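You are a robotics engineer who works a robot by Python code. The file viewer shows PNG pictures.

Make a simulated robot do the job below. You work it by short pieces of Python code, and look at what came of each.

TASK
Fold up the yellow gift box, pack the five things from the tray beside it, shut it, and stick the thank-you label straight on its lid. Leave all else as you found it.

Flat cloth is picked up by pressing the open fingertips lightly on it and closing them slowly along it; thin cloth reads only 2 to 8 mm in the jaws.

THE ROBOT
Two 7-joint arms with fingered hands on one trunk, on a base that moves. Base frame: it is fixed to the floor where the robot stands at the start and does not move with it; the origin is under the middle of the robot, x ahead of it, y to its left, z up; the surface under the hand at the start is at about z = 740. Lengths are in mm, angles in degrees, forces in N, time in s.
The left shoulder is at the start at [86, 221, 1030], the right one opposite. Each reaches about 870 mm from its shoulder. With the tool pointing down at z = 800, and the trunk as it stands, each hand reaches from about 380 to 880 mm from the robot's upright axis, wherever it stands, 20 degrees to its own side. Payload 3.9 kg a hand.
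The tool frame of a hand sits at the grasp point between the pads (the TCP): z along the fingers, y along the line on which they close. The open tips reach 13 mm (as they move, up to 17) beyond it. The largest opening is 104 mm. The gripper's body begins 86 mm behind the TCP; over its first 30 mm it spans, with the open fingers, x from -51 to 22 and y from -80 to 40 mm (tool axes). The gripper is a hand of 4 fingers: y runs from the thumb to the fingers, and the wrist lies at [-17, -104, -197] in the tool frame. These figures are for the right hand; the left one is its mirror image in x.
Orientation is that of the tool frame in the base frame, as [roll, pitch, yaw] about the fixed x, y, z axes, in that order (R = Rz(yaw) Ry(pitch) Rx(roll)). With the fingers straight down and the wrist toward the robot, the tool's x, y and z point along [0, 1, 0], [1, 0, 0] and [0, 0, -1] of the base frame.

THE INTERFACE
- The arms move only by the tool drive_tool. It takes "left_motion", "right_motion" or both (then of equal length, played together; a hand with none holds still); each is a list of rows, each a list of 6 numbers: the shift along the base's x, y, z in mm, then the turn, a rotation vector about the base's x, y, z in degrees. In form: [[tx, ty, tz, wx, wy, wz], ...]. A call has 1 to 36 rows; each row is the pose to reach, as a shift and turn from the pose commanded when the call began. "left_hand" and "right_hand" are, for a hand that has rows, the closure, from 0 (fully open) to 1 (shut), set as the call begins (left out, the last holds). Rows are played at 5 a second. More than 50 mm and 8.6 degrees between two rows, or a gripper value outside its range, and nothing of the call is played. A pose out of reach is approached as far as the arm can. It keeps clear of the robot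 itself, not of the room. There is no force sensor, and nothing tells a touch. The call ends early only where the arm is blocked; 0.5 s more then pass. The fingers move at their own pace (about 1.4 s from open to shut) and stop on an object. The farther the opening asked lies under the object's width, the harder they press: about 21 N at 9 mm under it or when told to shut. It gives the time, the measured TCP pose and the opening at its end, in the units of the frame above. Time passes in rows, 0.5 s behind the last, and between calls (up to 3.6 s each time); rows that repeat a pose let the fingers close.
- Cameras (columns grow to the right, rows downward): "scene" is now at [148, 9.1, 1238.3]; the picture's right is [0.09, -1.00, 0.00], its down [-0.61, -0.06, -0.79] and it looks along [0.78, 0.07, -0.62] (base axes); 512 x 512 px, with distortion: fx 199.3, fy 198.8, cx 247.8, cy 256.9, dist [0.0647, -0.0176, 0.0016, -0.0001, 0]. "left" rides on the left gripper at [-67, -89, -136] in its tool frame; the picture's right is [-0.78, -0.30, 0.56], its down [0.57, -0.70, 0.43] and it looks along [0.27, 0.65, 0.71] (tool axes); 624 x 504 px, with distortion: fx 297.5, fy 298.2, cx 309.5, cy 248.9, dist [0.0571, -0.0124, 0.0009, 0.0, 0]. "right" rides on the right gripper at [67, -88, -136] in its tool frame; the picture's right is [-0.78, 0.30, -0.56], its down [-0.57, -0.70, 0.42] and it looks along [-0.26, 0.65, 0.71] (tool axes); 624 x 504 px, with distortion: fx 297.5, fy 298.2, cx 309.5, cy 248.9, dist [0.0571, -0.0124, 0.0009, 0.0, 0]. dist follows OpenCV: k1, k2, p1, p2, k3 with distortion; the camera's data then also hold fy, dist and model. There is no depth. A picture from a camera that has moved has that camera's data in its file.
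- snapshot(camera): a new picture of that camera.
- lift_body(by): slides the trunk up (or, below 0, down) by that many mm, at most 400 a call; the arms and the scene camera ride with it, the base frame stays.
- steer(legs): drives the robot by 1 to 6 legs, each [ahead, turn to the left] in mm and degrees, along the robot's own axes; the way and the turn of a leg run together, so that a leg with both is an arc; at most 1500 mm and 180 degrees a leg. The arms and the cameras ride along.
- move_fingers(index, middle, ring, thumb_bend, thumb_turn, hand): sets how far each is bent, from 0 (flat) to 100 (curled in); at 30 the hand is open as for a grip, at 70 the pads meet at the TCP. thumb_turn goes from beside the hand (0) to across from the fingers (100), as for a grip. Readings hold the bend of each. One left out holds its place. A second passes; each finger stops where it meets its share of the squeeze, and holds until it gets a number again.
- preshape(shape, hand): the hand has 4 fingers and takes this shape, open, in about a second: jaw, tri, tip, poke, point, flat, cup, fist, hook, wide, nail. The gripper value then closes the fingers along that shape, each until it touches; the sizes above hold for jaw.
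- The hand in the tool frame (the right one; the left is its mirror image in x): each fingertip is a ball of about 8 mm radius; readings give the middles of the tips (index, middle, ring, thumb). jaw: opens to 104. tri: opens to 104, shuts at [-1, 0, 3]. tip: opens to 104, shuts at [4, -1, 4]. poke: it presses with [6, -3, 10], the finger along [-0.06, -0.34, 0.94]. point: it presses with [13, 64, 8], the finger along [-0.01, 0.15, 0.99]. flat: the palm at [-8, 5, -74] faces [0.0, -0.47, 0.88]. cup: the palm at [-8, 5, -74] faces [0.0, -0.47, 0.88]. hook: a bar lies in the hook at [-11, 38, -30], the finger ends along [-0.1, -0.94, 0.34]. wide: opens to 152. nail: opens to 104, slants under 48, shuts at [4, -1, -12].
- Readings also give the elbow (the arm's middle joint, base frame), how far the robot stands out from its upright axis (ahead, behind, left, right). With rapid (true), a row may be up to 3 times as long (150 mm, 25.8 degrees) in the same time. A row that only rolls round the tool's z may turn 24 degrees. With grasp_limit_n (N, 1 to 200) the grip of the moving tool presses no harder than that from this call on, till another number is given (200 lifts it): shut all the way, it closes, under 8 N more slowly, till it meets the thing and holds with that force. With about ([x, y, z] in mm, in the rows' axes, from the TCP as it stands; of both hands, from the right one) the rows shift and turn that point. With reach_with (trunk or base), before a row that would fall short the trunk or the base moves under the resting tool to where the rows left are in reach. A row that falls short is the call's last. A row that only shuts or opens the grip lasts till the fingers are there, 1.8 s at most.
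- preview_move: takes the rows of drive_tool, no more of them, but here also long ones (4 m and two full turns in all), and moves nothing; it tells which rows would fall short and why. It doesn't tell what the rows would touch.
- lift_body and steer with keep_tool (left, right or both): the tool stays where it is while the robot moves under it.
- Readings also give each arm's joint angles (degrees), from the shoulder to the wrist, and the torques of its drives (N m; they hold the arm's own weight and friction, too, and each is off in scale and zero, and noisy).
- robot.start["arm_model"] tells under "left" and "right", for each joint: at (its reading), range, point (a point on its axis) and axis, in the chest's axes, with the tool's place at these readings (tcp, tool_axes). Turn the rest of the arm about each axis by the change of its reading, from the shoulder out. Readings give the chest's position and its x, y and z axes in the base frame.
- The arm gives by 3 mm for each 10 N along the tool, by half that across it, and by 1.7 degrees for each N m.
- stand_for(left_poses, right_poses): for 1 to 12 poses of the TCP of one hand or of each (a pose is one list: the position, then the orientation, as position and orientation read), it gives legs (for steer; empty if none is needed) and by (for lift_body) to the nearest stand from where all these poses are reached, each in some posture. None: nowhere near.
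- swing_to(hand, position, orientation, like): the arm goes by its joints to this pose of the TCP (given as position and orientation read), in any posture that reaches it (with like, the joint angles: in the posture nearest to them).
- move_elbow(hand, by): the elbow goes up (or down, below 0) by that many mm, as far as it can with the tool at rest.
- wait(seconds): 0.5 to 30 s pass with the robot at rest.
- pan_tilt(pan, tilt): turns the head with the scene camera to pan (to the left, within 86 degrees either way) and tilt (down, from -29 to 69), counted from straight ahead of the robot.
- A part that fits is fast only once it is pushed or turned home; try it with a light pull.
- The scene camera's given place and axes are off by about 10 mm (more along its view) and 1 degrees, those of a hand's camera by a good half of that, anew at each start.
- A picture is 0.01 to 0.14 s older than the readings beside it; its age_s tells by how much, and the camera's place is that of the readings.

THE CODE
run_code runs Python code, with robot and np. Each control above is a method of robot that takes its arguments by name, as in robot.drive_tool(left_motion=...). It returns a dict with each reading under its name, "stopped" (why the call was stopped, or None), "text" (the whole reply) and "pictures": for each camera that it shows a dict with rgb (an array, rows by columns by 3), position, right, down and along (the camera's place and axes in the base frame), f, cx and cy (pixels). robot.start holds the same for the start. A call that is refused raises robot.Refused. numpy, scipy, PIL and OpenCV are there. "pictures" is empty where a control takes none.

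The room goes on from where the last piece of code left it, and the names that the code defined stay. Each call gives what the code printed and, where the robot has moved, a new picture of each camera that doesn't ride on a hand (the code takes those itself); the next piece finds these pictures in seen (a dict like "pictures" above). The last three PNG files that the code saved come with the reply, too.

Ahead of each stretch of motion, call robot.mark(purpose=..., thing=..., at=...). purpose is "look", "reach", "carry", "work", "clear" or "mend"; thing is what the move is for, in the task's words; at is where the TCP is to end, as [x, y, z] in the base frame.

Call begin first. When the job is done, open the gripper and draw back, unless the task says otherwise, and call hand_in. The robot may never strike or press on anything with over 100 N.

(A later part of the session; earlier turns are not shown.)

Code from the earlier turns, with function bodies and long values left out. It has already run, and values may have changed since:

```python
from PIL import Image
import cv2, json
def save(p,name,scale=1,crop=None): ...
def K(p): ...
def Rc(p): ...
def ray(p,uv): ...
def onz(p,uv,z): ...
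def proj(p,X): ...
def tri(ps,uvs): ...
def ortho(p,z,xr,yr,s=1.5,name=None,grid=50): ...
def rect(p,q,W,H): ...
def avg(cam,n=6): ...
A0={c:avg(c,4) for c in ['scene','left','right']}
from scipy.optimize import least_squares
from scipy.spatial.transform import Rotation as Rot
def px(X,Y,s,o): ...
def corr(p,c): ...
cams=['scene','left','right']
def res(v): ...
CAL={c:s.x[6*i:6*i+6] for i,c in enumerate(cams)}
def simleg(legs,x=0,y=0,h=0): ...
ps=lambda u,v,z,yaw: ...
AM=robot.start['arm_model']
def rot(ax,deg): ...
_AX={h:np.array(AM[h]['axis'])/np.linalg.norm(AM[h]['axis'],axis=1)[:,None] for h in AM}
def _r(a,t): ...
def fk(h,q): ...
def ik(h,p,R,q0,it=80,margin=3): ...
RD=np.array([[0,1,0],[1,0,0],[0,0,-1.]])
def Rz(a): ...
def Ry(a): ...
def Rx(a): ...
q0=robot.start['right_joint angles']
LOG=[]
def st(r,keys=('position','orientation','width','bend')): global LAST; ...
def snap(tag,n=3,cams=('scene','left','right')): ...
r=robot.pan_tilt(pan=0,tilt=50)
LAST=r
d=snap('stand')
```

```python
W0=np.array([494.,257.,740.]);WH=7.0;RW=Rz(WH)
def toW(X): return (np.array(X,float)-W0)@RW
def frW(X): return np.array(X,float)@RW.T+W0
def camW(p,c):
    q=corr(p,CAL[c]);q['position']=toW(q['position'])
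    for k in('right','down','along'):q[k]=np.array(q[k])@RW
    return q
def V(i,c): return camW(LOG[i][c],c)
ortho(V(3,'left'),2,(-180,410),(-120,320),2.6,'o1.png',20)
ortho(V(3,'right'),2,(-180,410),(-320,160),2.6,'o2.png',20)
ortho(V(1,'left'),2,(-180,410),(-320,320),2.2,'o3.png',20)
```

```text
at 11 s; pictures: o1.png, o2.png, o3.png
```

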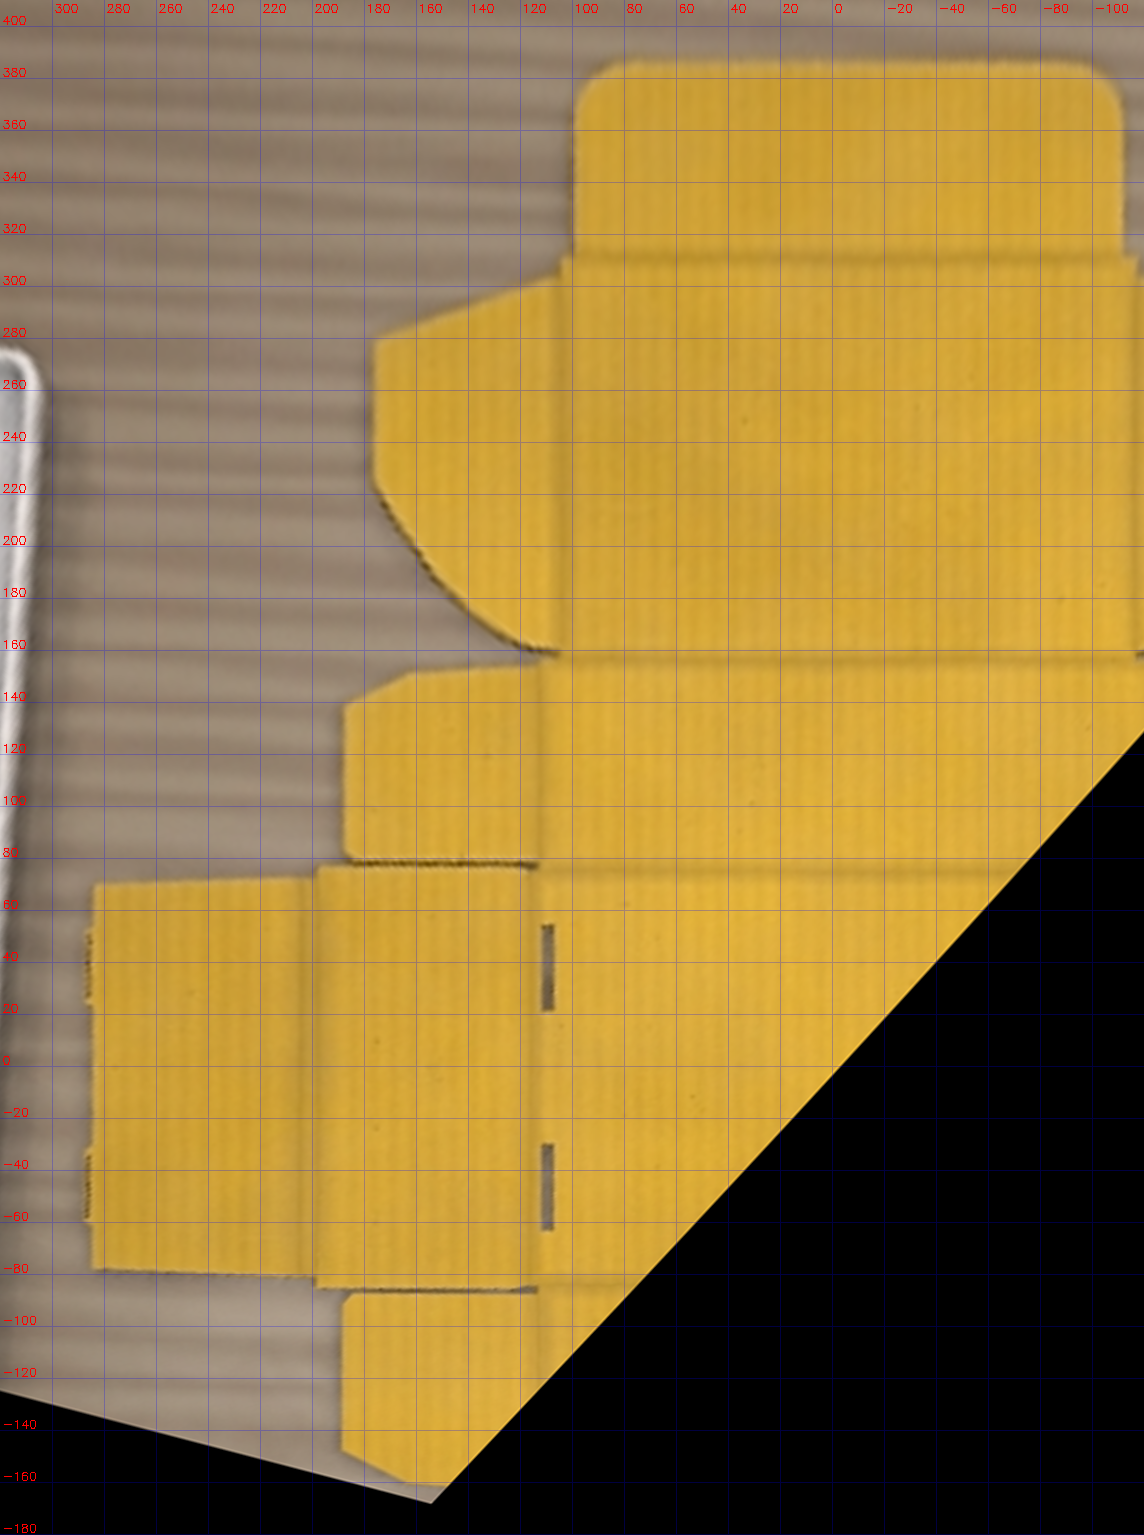

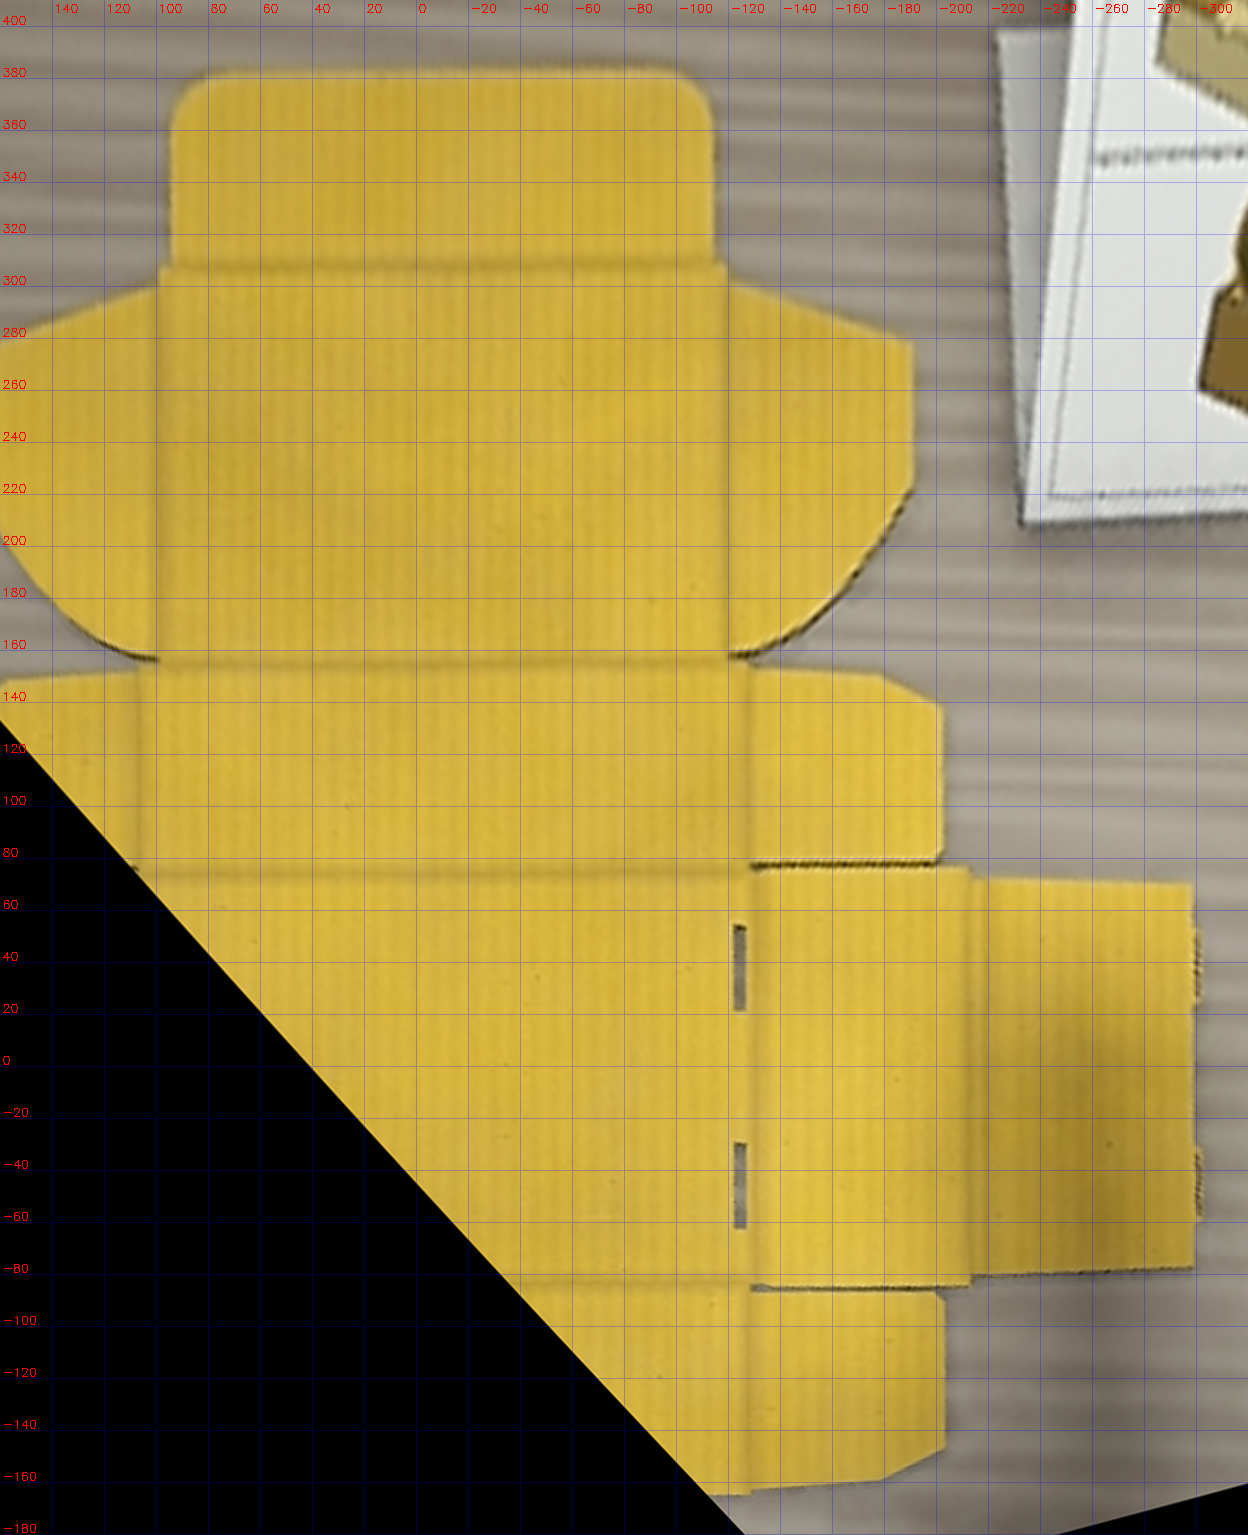

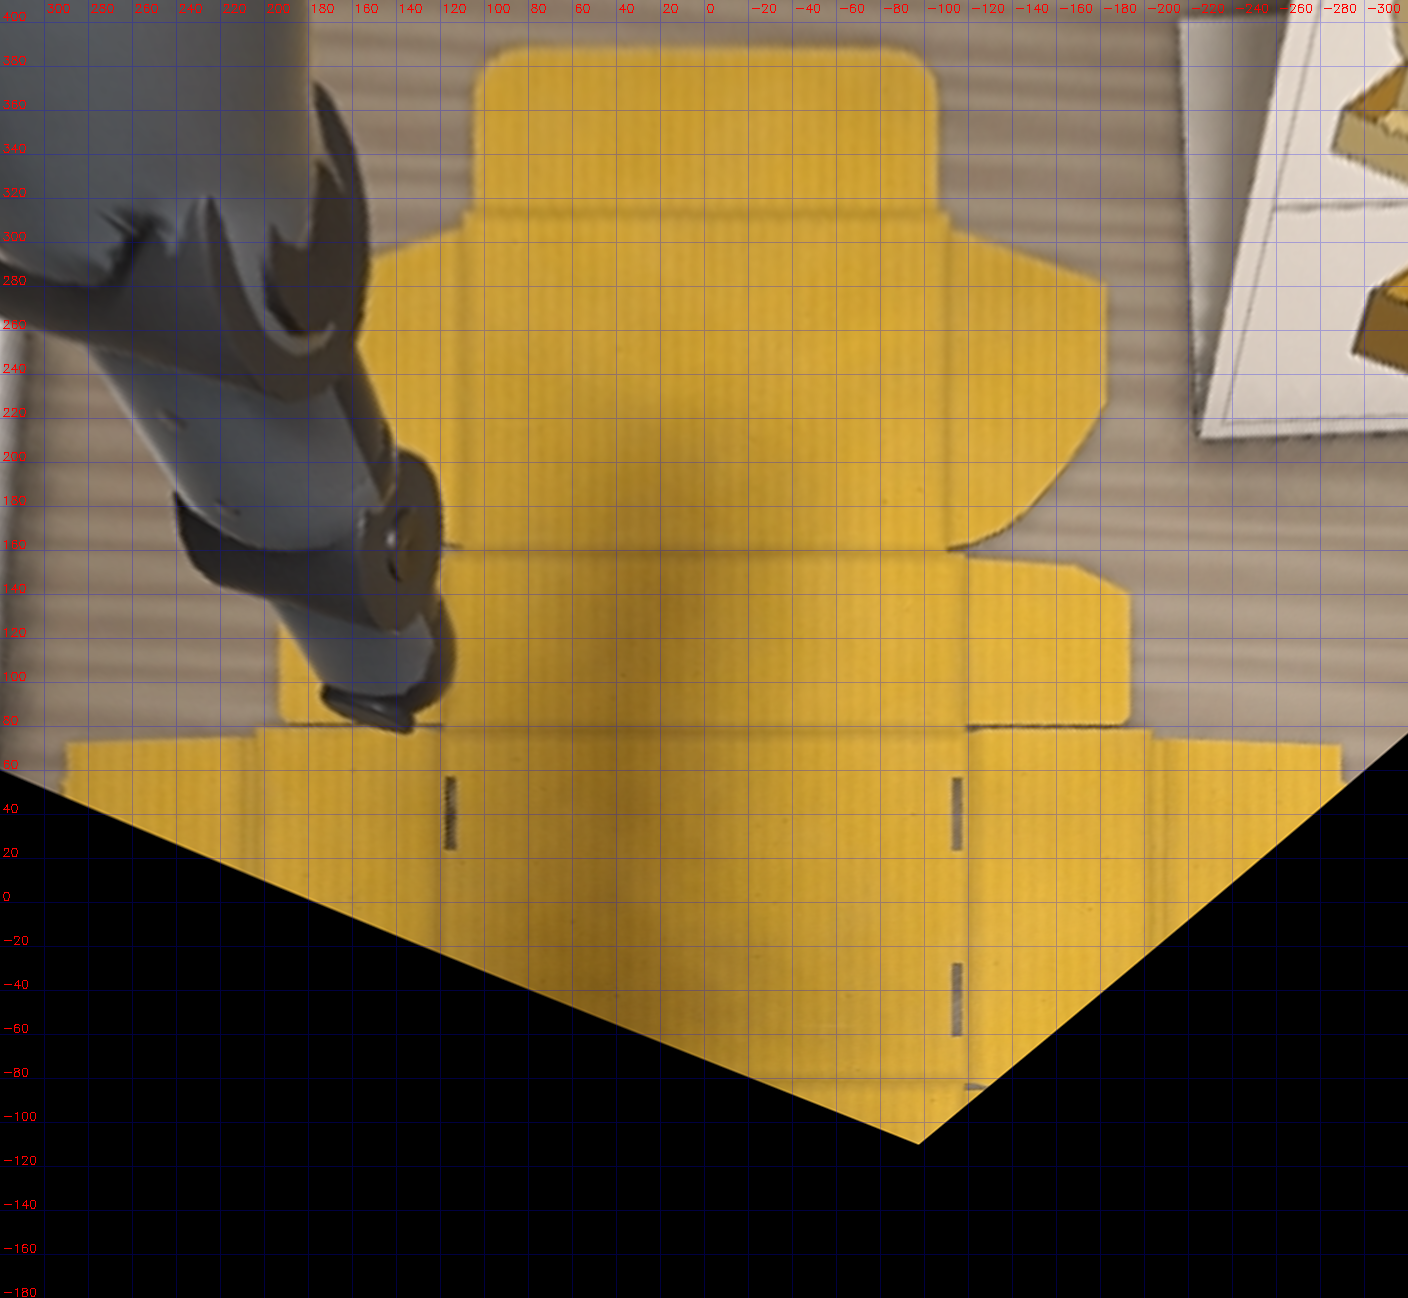

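```python
from scipy.ndimage import map_coordinates
P0=dict(a=79.5,b=120.5,a1=81,h1=203.5,a2=77,a3=74,h2=290,bf=118,le=193.5,hf=160.5,eg=2.,ec0=156,ec1=143,ecv=169,bl=110,ul=315,ut=390,bt=105.5,wv=181.5,w0=308,w1=284,w2=228,sv=115,s0=25.7,s1=58.7,ff=160.5)
def edges(P):
    g=type('o',(),P);E=[]   # (p0,p1,outward normal)
    for s in (1,-1):
        for t in (1,-1):
            E+=[((t*g.a2,s*(g.h1+9)),(t*g.a3,s*g.h2),(t,0)),((t*(g.a+8),s*g.le),(t*g.ec1,s*g.le),(0,s)),
                ((t*(g.hf-g.eg),s*(g.bf+4)),(t*g.ec0,s*g.ecv),(t,0)),((t*g.ec0,s*g.ecv),(t*g.ec1,s*g.le),(t,s)),
                ((t*60,s*g.h2),(t*g.a3,s*g.h2),(0,s))]
        E+=[((-22,s*g.h2),(22,s*g.h2),(0,s)),((g.w0,s*(g.bl+2)),(g.w1,s*g.wv),(1,0)),((g.w1,s*g.wv),(g.w2,s*g.wv),(0,s)),
            ((g.ul+4,s*g.bt),(g.ut-22,s*g.bt),(0,s)),((g.ut,0),(g.ut,s*80),(1,0)),((-g.ff,s*16),(-g.ff,s*g.bf),(-1,0))]
    return E
def samples(P):
    pts=[];tg=[];nr=[]
    for (p,q,n),(p0,q0,_) in zip(edges(P),edges(P0)):
        L=np.hypot(q0[0]-p0[0],q0[1]-p0[1]);k=max(1,int(L/8));p=np.array(p);q=np.array(q)
        for f in (np.arange(k)+1)/(k+1):
            pts.append(p+(q-p)*f);tg.append((q-p)/L);nr.append(n)
    return np.array(pts),np.array(tg),np.array(nr,float)
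def yel(p):
    im=p['rgb'].astype(float);return (im[...,0]+im[...,1])/2-im[...,2]
views=[(i,c) for i in range(4) for c in('scene','left','right') if not (i==2 and c=='left')]
YL={v:yel(LOG[v[0]][v[1]]) for v in views}
keys=[k for k in P0 if k not in('a','b','a1','h1','bf','bl','ul','sv','s0','s1','hf')]
def unpack(v):
    cal={c:v[6*i:6*i+6] for i,c in enumerate(cams)};pose=v[18:22];P=dict(P0);P.update(zip(keys,v[22:22+len(keys)]));per=v[22+len(keys):].reshape(-1,6)
    return cal,pose,P,per
def world(pose,pts):
    return np.c_[pts,np.zeros(len(pts))]@Rz(pose[3]).T+pose[:3]
def measure(v,rad):
    cal,pose,P,per=unpack(v);pts,tg,nr=samples(P);M={}
    for j,(i,c) in enumerate(views):
        p=corr(corr(LOG[i][c],cal[c]),per[j]);u=proj(p,world(pose,pts));t=proj(p,world(pose,pts+tg))-u;o=proj(p,world(pose,pts+nr))-u
        n=np.c_[t[:,1],-t[:,0]];n/=np.linalg.norm(n,axis=1)[:,None]+1e-9;n*=np.sign((n*o).sum(1))[:,None]
        ss=np.arange(-rad,rad+.01,.25);H,Wd=YL[i,c].shape;m=[]
        for k in range(len(u)):
            if not(rad+2<u[k,0]<Wd-rad-2 and rad+2<u[k,1]<H-rad-2):continue
            xy=u[k]+ss[:,None]*n[k];y=map_coordinates(YL[i,c],[xy[:,1],xy[:,0]],order=1)
            hi,lo=y[:3].mean(),y[-3:].mean()
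            if hi<90 or lo>45 or lo<8:continue
            th=(hi+lo)/2;z=np.where((y[:-1]>=th)&(y[1:]<th))[0]
            if len(z)!=1:continue
            z=z[0];s_=ss[z]+.25*(y[z]-th)/(y[z]-y[z+1]);m.append([k,*(u[k]+s_*n[k]),*n[k]])
        M[i,c]=np.array(m).reshape(-1,5)
    return M
def resid(v,M):
    cal,pose,P,per=unpack(v);X=world(pose,samples(P)[0]);r=[]
    for j,(i,c) in enumerate(views):
        m=M[i,c];p=corr(corr(LOG[i][c],cal[c]),per[j])
        r.append(((proj(p,X[m[:,0].astype(int)])-m[:,1:3])*m[:,3:5]).sum(1)/.5)
    r.append(v[:18]/np.array([6,6,10,.7,.7,.7]+[3.5,3.5,5,.4,.4,.4]*2));r.append((per/np.array([.6,.6,.6,.07,.07,.07])).ravel());r.append([(pose[2]-742)/4])
    return np.concatenate(r)
v=np.r_[CAL['scene'],CAL['left'],CAL['right'],492,254,742,7,[P0[k] for k in keys],np.zeros(6*len(views))]
for rad in (7,4,3):
    M=measure(v,rad);s=least_squares(resid,v,args=(M,),loss='soft_l1',max_nfev=12);v=s.x
    print(rad,[len(M[w]) for w in views],np.sqrt(np.mean(s.fun**2)))
cal,pose,P,per=unpack(v)
np.set_printoptions(suppress=True,linewidth=160)
print({c:cal[c].round(2) for c in cal},pose.round(2),{k:round(float(x),1) for k,x in P.items()});print(per.round(2))
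print(np.sqrt(np.diag(np.linalg.inv(s.jac.T@s.jac)))[:22].round(2))
```

```text
7 [184, 88, 31, 185, 91, 51, 90, 58, 182, 111, 114] 0.8743666874926117
4 [184, 89, 36, 187, 92, 53, 98, 80, 187, 113, 124] 0.6344063383830069
3 [185, 89, 36, 191, 92, 53, 98, 79, 190, 114, 122] 0.2342220992621049
{'scene': array([  5.87, -10.07,  17.89,   0.23,   0.7 ,  -0.17]), 'left': array([ 4.5 ,  2.3 , -6.28,  0.19,  0.66,  0.35]), 'right': array([-0.44,  1.76,  7.15, -0.56, -0.36,  0.26])} [493.57 250.84 744.41   7.47] {'a': 79.5, 'b': 120.5, 'a1': 81.0, 'h1': 203.5, 'a2': 76.0, 'a3': 73.2, 'h2': 287.2, 'bf': 118.0, 'le': 191.9, 'hf': 160.5, 'eg': 3.1, 'ec0': 154.4, 'ec1': 141.9, 'ecv': 167.0, 'bl': 110.0, 'ul': 315.0, 'ut': 388.8, 'bt': 104.7, 'wv': 180.9, 'w0': 306.7, 'w1': 282.2, 'w2': 226.4, 'sv': 115.0, 's0': 25.7, 's1': 58.7, 'ff': 159.6}
[[-0.07 -0.1   0.12  0.01 -0.    0.  ]
 [-0.41  0.42 -0.28  0.05  0.09  0.02]
 [-0.09 -0.02 -0.05  0.02  0.   -0.02]
 [-0.02 -0.06 -0.03 -0.    0.    0.02]
 [ 0.41 -0.72 -0.2  -0.09 -0.12  0.02]
 [ 0.4   0.89  0.15  0.02 -0.03  0.06]
 [ 0.12  0.01  0.08  0.01  0.01  0.  ]
 [ 0.12 -0.01 -0.12 -0.03 -0.04  0.05]
 [ 0.03  0.1  -0.13 -0.02 -0.   -0.02]
 [ 0.08  0.18  0.49  0.02  0.02 -0.04]
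 [-0.46 -0.57  0.08 -0.02  0.09 -0.1 ]]
[1.39 2.25 2.13 0.07 0.12 0.1  2.34 2.24 2.68 0.13 0.12 0.12 2.04 1.76 2.51 0.1  0.11 0.12 2.31 2.1  3.16 0.14]
at 11 s; pictures: none, as the robot has not moved
```

```python
CAL=cal;VFIT=v.copy()
def Rof(r,h): return Rot.from_euler('xyz',r[h+'_orientation'],degrees=True).as_matrix()
def tips(r,h): return np.array(r[h+'_position'])+np.array(r[h+'_fingertips'])@Rof(r,h).T
def overlay(p,crop,s,circ=(),lines=(),name=None,pts=()):
    im=np.array(Image.fromarray(p['rgb']).crop(crop).resize((int((crop[2]-crop[0])*s),int((crop[3]-crop[1])*s)),Image.BICUBIC))
    T=lambda uv:(np.array(uv)-crop[:2]+.5)*s-.5
    for X,rad in circ:
        d=X-p['position'];d/=np.linalg.norm(d);e1=np.cross(d,[0.3,0.2,1]);e1/=np.linalg.norm(e1);e2=np.cross(d,e1);a=np.linspace(0,2*np.pi,40)
        uv=proj(p,X+rad*(np.outer(np.cos(a),e1)+np.outer(np.sin(a),e2)))
        if (uv>-500).all(): cv2.polylines(im,[(T(uv)*16).astype(np.int32)],True,(0,255,0),1,cv2.LINE_AA,4)
    for L in lines:
        L=np.array(L,float);Q=np.concatenate([np.linspace(L[i],L[i+1],10) for i in range(len(L)-1)]);uv=proj(p,Q)
        for a,b in zip(uv[:-1],uv[1:]):
            if a[0]>-500 and b[0]>-500: cv2.line(im,tuple((T(a)*16).astype(int)),tuple((T(b)*16).astype(int)),(255,0,0),1,cv2.LINE_AA,4)
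    if name:Image.fromarray(im).save(name)
    return im
def gam(p,g=.6):
    q=dict(p);q['rgb']=(255*(p['rgb']/255.)**g).astype(np.uint8);return q
d=LOG[3]
overlay(gam(corr(d['right'],CAL['right'])),(230,150,500,490),4,[(x,8) for x in tips(d['r'],'right')],name='a.png')
overlay(gam(corr(d['left'],CAL['left'])),(130,150,400,490),4,[(x,8) for x in tips(d['r'],'left')],name='b.png')
overlay(gam(corr(d['scene'],CAL['scene'])),(60,60,450,250),4,[(x,8) for h in('left','right') for x in tips(d['r'],h)],name='c.png');
```

```text
at 11 s; pictures: a.png, b.png, c.png
```

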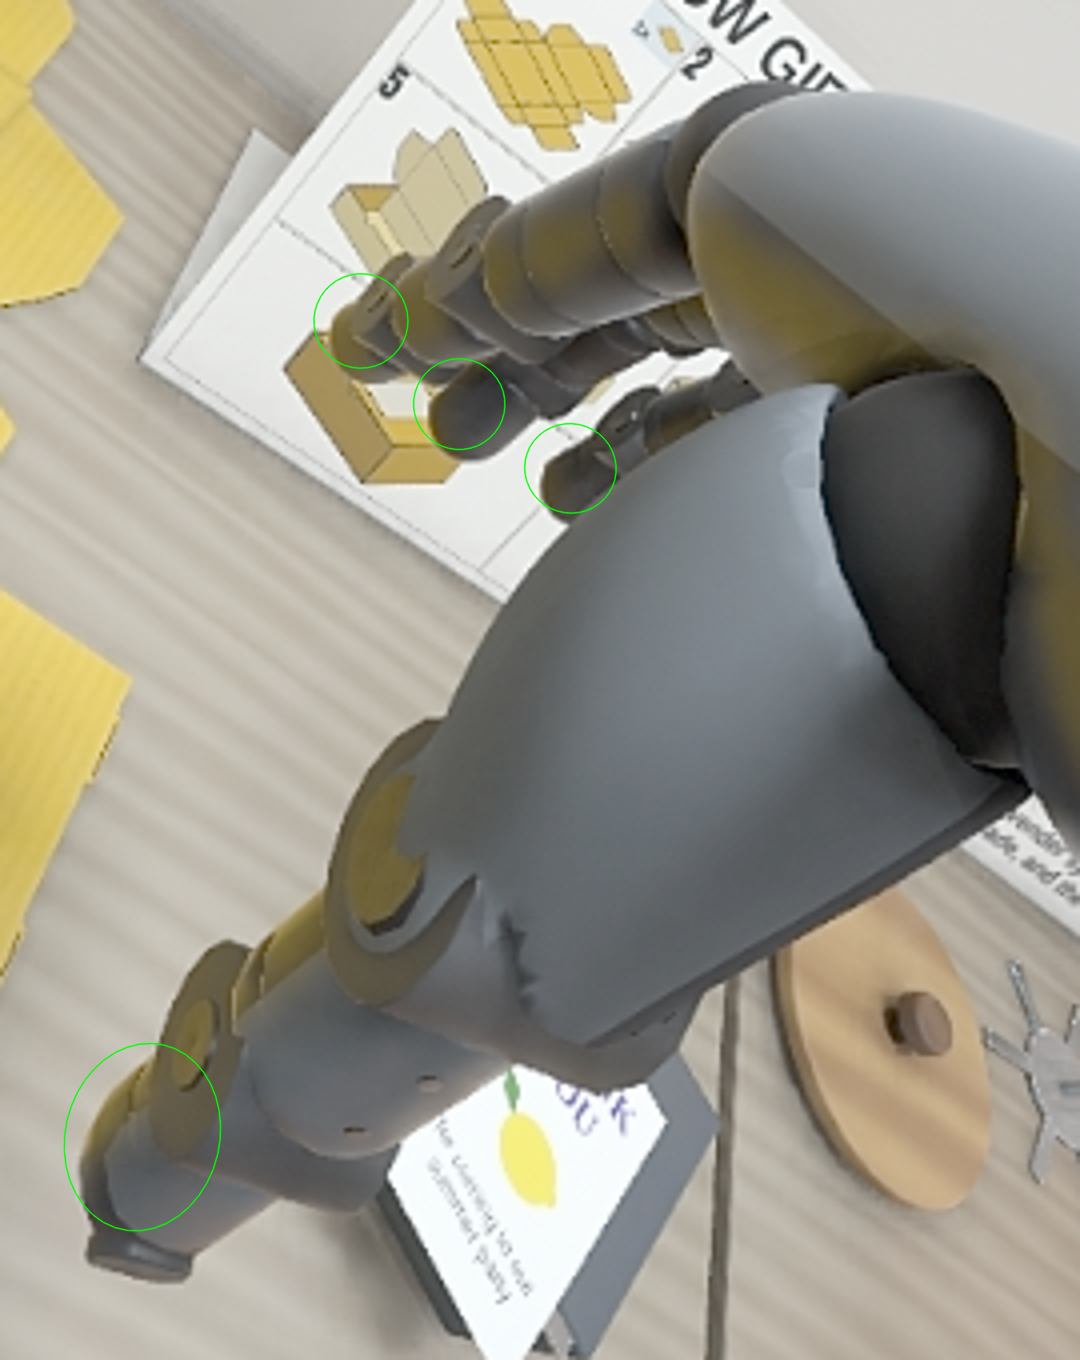

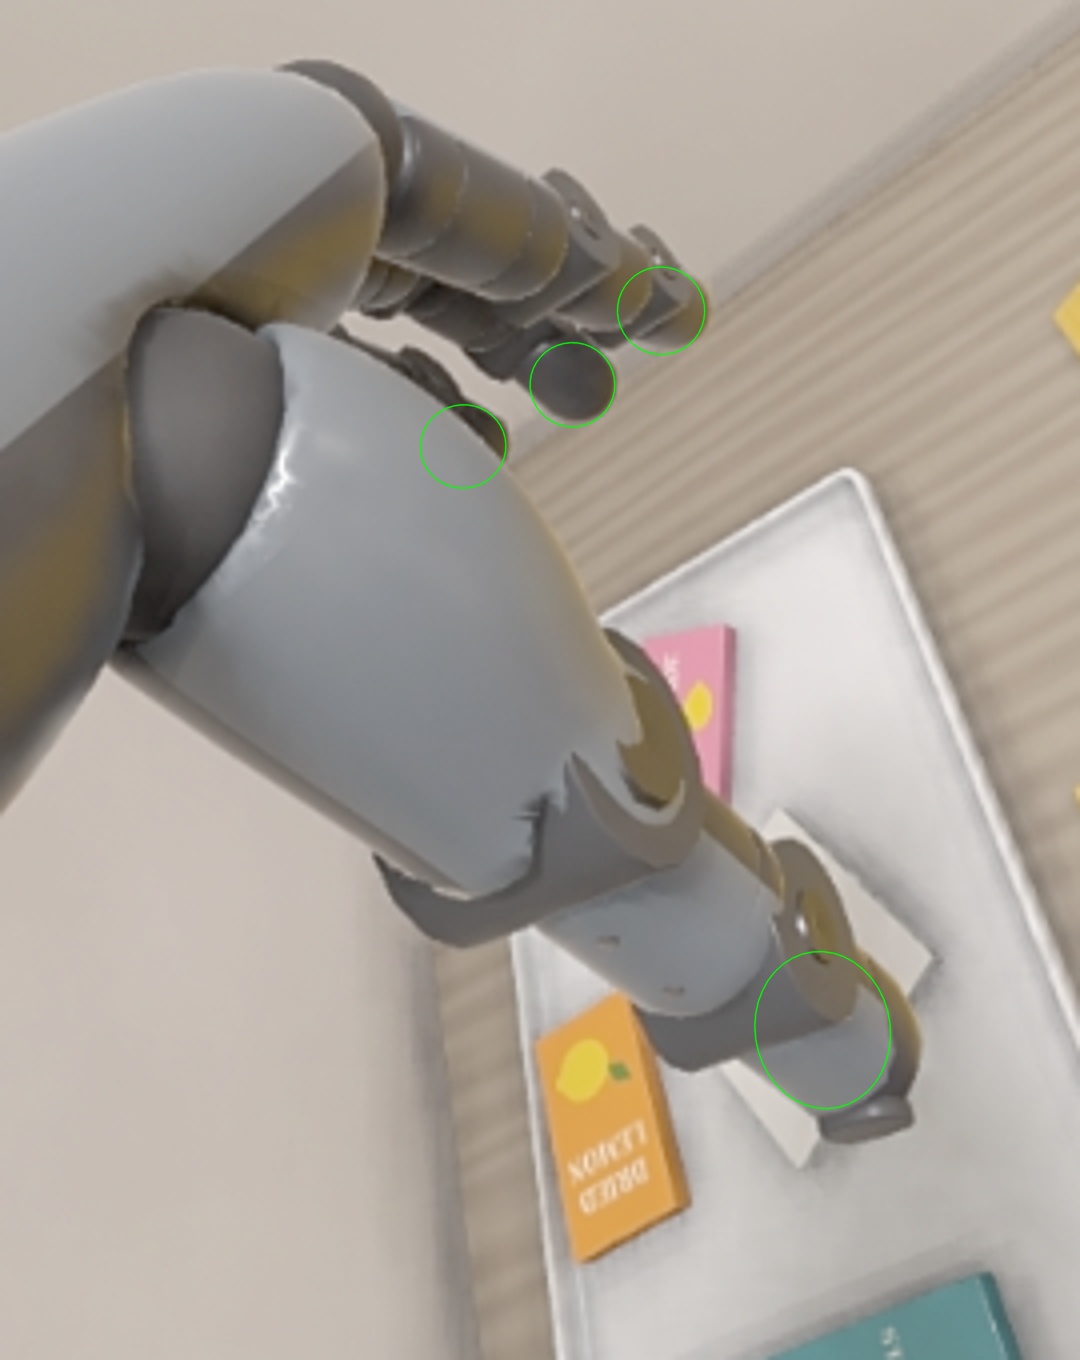

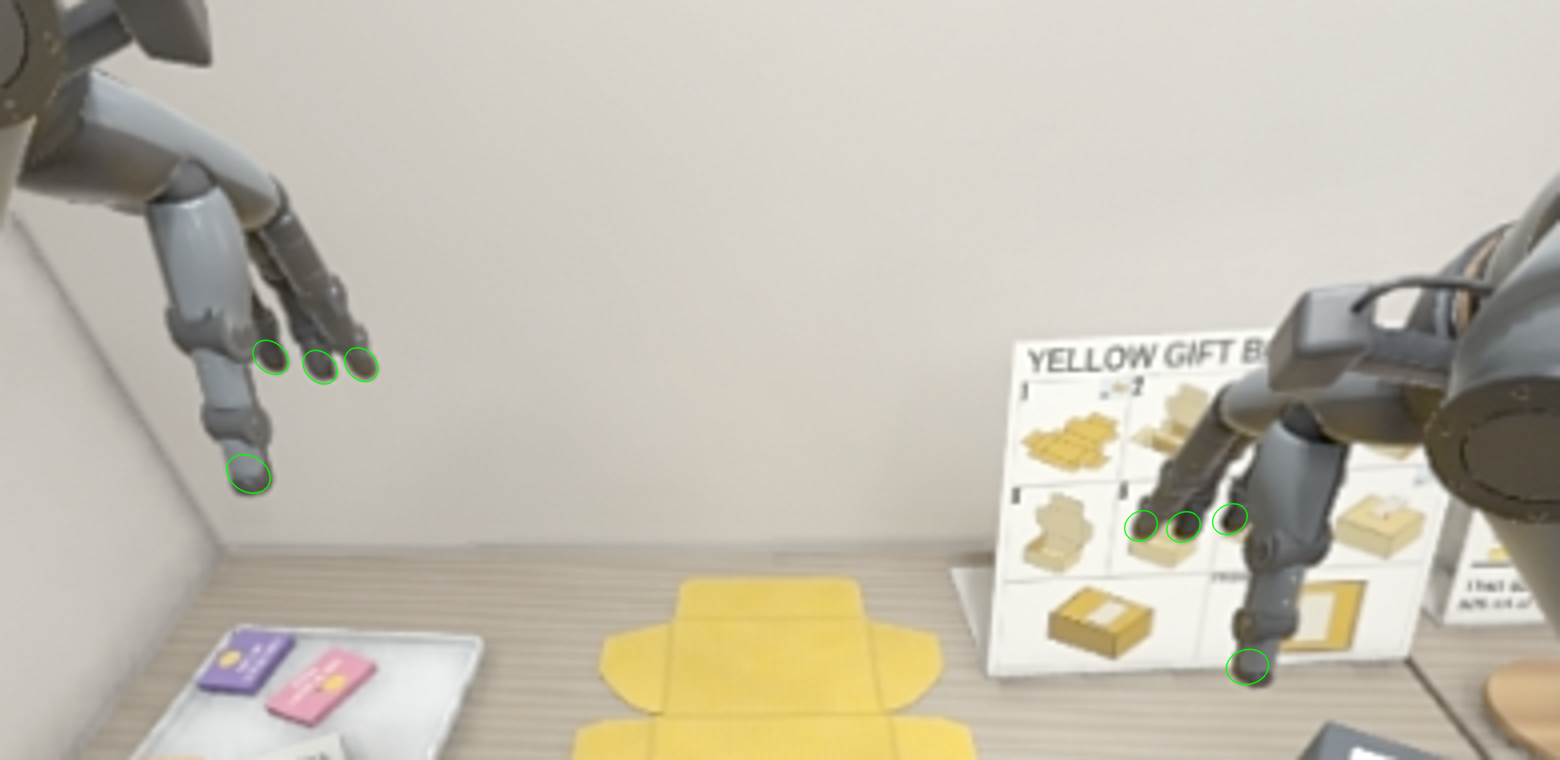

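```python
FT=[(3,'right','right',1,px(470,418,4,(230,150))),(3,'right','right',0,px(373,338,4,(230,150))),(3,'right','right',2,px(581,480,4,(230,150))),
    (3,'left','left',1,px(573,380,4,(130,150))),(3,'left','left',0,px(665,308,4,(130,150))),
    (3,'scene','left',0,px(361,363,4,(60,60))),(3,'scene','left',1,px(320,365,4,(60,60))),(3,'scene','right',0,px(1142,525,4,(60,60))),(3,'scene','right',1,px(1185,526,4,(60,60)))]
def resid2(v,M):
    cal=unpack(v)[0]
    return np.r_[resid(v,M),np.concatenate([(proj(corr(LOG[i][c],cal[c]),tips(LOG[i]['r'],h)[k])[0]-u)/.7 for i,c,h,k,u in FT])]
s=least_squares(resid2,v,args=(M,),loss='soft_l1',max_nfev=15);v=s.x
cal,pose,P,per=unpack(v);CAL=cal
print({c:cal[c].round(2) for c in cal},pose.round(2),{k:round(float(x),1) for k,x in P.items()});print(s.fun[-18:].round(1))
W0=pose[:3]-[0,0,1.5];WH=pose[3];RW=Rz(WH)
from scipy.spatial.transform import Slerp
def meas(h,r=None):
    r=r or LAST;return toW(r[h+'_position']),RW.T@Rof(r,h)
def tipsW(h,r=None): return toW(tips(r or LAST,h))
CMD={h:meas(h) for h in('left','right')}
def ang(A,B): return np.degrees(np.linalg.norm(Rot.from_matrix(B@A.T).as_rotvec()))
def dense(h,wps,smooth):
    ps=[CMD[h]]+[(np.array(p,float),R) for p,R in wps]
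    dl=[max(np.linalg.norm(b[0]-a[0]),ang(a[1],b[1])*5.5,1e-3) for a,b in zip(ps[:-1],ps[1:])]
    s=np.r_[0,np.cumsum(dl)];t=np.linspace(0,s[-1],400)
    Pp=np.c_[[np.interp(t,s,[p[0][k] for p in ps]) for k in range(3)]].T
    Q=Slerp(s,Rot.from_matrix([p[1] for p in ps]))(np.clip(t,0,s[-1])).as_quat()
    for i in range(1,len(Q)):
        if Q[i]@Q[i-1]<0:Q[i]*=-1
    k=int(min(150,smooth/s[-1]*400))
    if k>1:
        def sm(A):
            B=np.r_[2*A[0]-A[k:0:-1],A,2*A[-1]-A[-2:-k-2:-1]];w=np.hanning(2*k+1);w/=w.sum()
            return np.c_[[np.convolve(B[:,j],w,'valid') for j in range(A.shape[1])]].T
        Pp=sm(Pp);Q=sm(Q)
    return Pp,Q,s[-1]
def plan(left=None,right=None,step=40,smooth=30,n=None,ease=True):
    D={h:dense(h,w,smooth) for h,w in(('left',left),('right',right)) if w}
    if n is None:n=max(1,int(np.ceil(max(d[2] for d in D.values())/step*(1.2 if ease else 1))))
    t=np.arange(1,n+1)/n
    if ease and n>2:
        tt=np.linspace(0,1,500);vv=np.clip(np.minimum(tt,1-tt)/.2+.3,0,1);c=np.cumsum(vv);c=(c-c[0])/(c[-1]-c[0]);t=np.interp(t,tt,c)
    out={}
    for h,(Pp,Q,L) in D.items():
        f=lambda A:np.c_[[np.interp(t*399,np.arange(400),A[:,j]) for j in range(A.shape[1])]].T
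        out[h]=list(zip(f(Pp),Rot.from_quat(f(Q)).as_matrix()))
    return out
def rows(h,ps):
    p0,R0=CMD[h]
    return [[*map(float,RW@(p-p0)),*map(float,RW@np.degrees(Rot.from_matrix(R@R0.T).as_rotvec()))] for p,R in ps]
def pre(pl):
    return robot.preview_move(**{h+'_motion':rows(h,ps[-36:] if len(ps)<=36 else ps[::-2][::-1]) for h,ps in pl.items()})['text']
def show(r=None):
    r=r or LAST;print(f"t={r.get('time_s')} stop={r['stopped']}")
    for h in('left','right'):
        p,R=meas(h,r);print(f" {h}: p={p.round(1)} err={(p-CMD[h][0]).round(1)} {np.degrees(Rot.from_matrix(R@CMD[h][1].T).as_rotvec()).round(1)} w={r[h+'_width']} bend={r[h+'_bend']} elbow={toW(r[h+'_elbow']).round()}\n    tips={tipsW(h,r).round(1).tolist()}\n    q={r[h+'_joint angles']} tq={r[h+'_joint torques']}")
def play(pl,quiet=False,**kw):
    global LAST
    n=len(next(iter(pl.values())))
    for i in range(0,n,36):
        r=robot.drive_tool(**{h+'_motion':rows(h,ps[i:i+36]) for h,ps in pl.items()},**(kw if i==0 else {}));LAST=r
        for h,ps in pl.items():CMD[h]=ps[i:i+36][-1]
        bad=r['stopped'] or any(np.linalg.norm(meas(h)[0]-CMD[h][0])>12 for h in pl)
        if bad:
            print('!!',r['text']);show();raise RuntimeError('stopped')
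    if not quiet:show()
    return r
def go(left=None,right=None,step=40,smooth=30,n=None,ease=True,**kw): return play(plan(left,right,step,smooth,n,ease),**kw)
def mark(purpose,thing,at): robot.mark(purpose=purpose,thing=thing,at=[round(float(x),1) for x in frW(at)])
def shape(h,s):
    global LAST
    LAST=robot.preshape(shape=s,hand=h);return LAST
def fing(h,**kw):
    global LAST
    LAST=robot.move_fingers(hand=h,**kw);return LAST
def OR(yaw=0,pitch=0,roll=0): return Rz(yaw)@Ry(-pitch)@Rx(roll)@RD   # pitch>0: fingers tip forward (toward tool +y)
show()
pl=plan(left=[([15,80,70],OR(-80))],right=[([-150,-55,60],OR(0,15))]);print(len(pl['left']),pre(pl))
```

```text
{'scene': array([  5.26, -10.02,  19.44,   0.23,   0.76,  -0.12]), 'left': array([ 3.75,  2.67, -4.08,  0.26,  0.7 ,  0.4 ]), 'right': array([-1.88, -0.2 ,  8.91, -0.59, -0.3 ,  0.34])} [494.76 252.87 742.48   7.56] {'a': 79.5, 'b': 120.5, 'a1': 81.0, 'h1': 203.5, 'a2': 76.2, 'a3': 73.4, 'h2': 287.6, 'bf': 118.0, 'le': 192.2, 'hf': 160.5, 'eg': 2.9, 'ec0': 154.6, 'ec1': 142.1, 'ecv': 167.3, 'bl': 110.0, 'ul': 315.0, 'ut': 389.3, 'bt': 104.8, 'wv': 181.1, 'w0': 307.2, 'w1': 282.6, 'w2': 171.1, 'sv': 115.0, 's0': 25.7, 's1': 58.7, 'ff': 159.9}
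[-0.3 -0.8 -0.9 -2.  -0.   0.2  0.8  0.3 -0.1 -0.7  0.4 -0.1  0.3  0.   0.8 -0.2  0.7 -0.1]
t=11.0 stop=None
 left: p=[ -1.9 240.1 379.8] err=[0. 0. 0.] [0. 0. 0.] w=103.6 bend=[30.0, 30.0, 30.0, 30.0, 98.0] elbow=[-260.  413.  300.]
    tips=[[57.4, 227.2, 376.7], [58.4, 250.5, 374.8], [58.3, 274.6, 379.6], [-61.7, 240.7, 378.9]]
    q=[51.2, 47.6, -9.6, 118.9, 51.7, -115.2, 43.0] tq=[19.08, 5.07, 5.95, 2.89, -0.67, 0.62, 0.34]
 right: p=[ -65.1 -214.5  315.7] err=[0. 0. 0.] [0. 0. 0.] w=103.4 bend=[30.0, 30.0, 30.0, 30.0, 98.0] elbow=[-327. -410.  251.]
    tips=[[-5.8, -202.5, 313.0], [-5.5, -226.3, 311.5], [-5.0, -249.7, 315.3], [-125.4, -213.6, 314.6]]
    q=[33.9, 50.7, -5.6, 135.6, 51.3, -112.4, 47.6] tq=[11.05, 6.13, 6.81, 1.37, -1.02, 0.53, 0.07]
14 every row is in reach
left fingertips at the last pose, as now bent (base frame): [[503.0, 274.0, 809.0], [526.0, 280.0, 808.0], [549.0, 287.0, 812.0], [479.0, 391.0, 811.0]]
right fingertips at the last pose, as now bent (base frame): [[409.0, 198.0, 813.0], [413.0, 175.0, 812.0], [415.0, 152.0, 816.0], [296.0, 171.0, 784.0]]
at 11 s; pictures: scene
```

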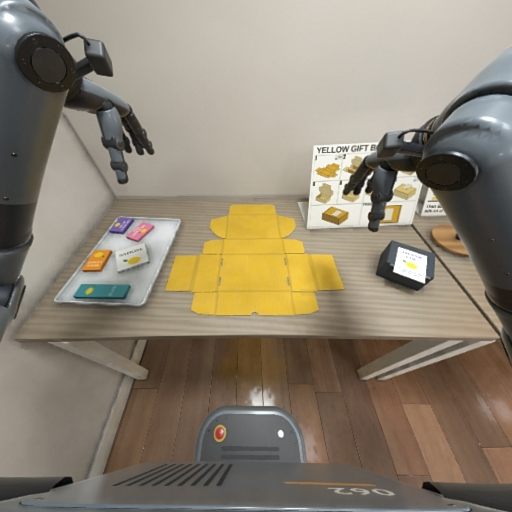

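```python
P['w2']=227.
mark('reach','yellow gift box',[-150,-55,60])
shape('right','nail');print(LAST['right_fingertips'],LAST['right_bend'],LAST['right_width'])
go(left=[([15,80,70],OR(-80))],right=[([-150,-55,60],OR(0,15))],left_hand=.45,right_hand=.68)
print(LAST['left_fingertips'],LAST['right_fingertips'])
def Vw(c,i=-1): return camW(LOG[i][c],c)
d=snap('hover1')
save(d['left'],'l.png',2);save(d['right'],'r.png',2);save(d['scene'],'s.png',4,(100,100,420,380))
```

```text
[[12.0, 58.0, 2.7], [-11.6, -2.9, -45.1], [-29.6, -7.7, -51.6], [0.4, -60.3, 1.1]] [32.0, 92.0, 94.0, 30.0, 98.0] 98.2
t=15.2 stop=None
 left: p=[12.7 78.8 69.5] err=[-2.3 -1.2 -0.5] [-0.   0.1  0.1] w=57.1 bend=[48.0, 48.0, 48.0, 48.0, 100.0] elbow=[-285.  374.  219.]
    tips=[[8.8, 41.9, 64.9], [30.4, 45.7, 65.3], [51.8, 48.4, 69.9], [6.2, 116.3, 66.4]]
    q=[39.7, 37.1, -36.1, 96.9, 74.6, -73.5, -33.8] tq=[20.17, 4.01, 7.98, 6.55, -0.35, 0.76, 0.37]
 right: p=[-150.7  -53.9   58.2] err=[-0.7  1.1 -1.8] [-0.3  0.2 -0.1] w=32.9 bend=[70.0, 93.0, 95.0, 50.0, 100.0] elbow=[-539. -295.  109.]
    tips=[[-131.1, -45.4, 76.3], [-165.7, -65.0, 101.1], [-172.0, -83.6, 108.5], [-178.3, -52.8, 64.9]]
    q=[-11.2, 22.7, -50.8, 132.9, -34.3, -74.8, 51.1] tq=[3.63, -1.65, 1.9, 7.71, -1.26, 0.6, 0.1]
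[[-10.4, 35.7, 4.6], [11.6, 35.7, 4.2], [33.1, 36.8, -0.4], [0.2, -38.0, 3.1]] [[8.4, 23.5, -12.5], [-11.3, -3.6, -45.2], [-30.0, -7.8, -53.9], [1.1, -25.0, -13.5]]
at 15 s; pictures: scene, l.png, r.png, s.png
```

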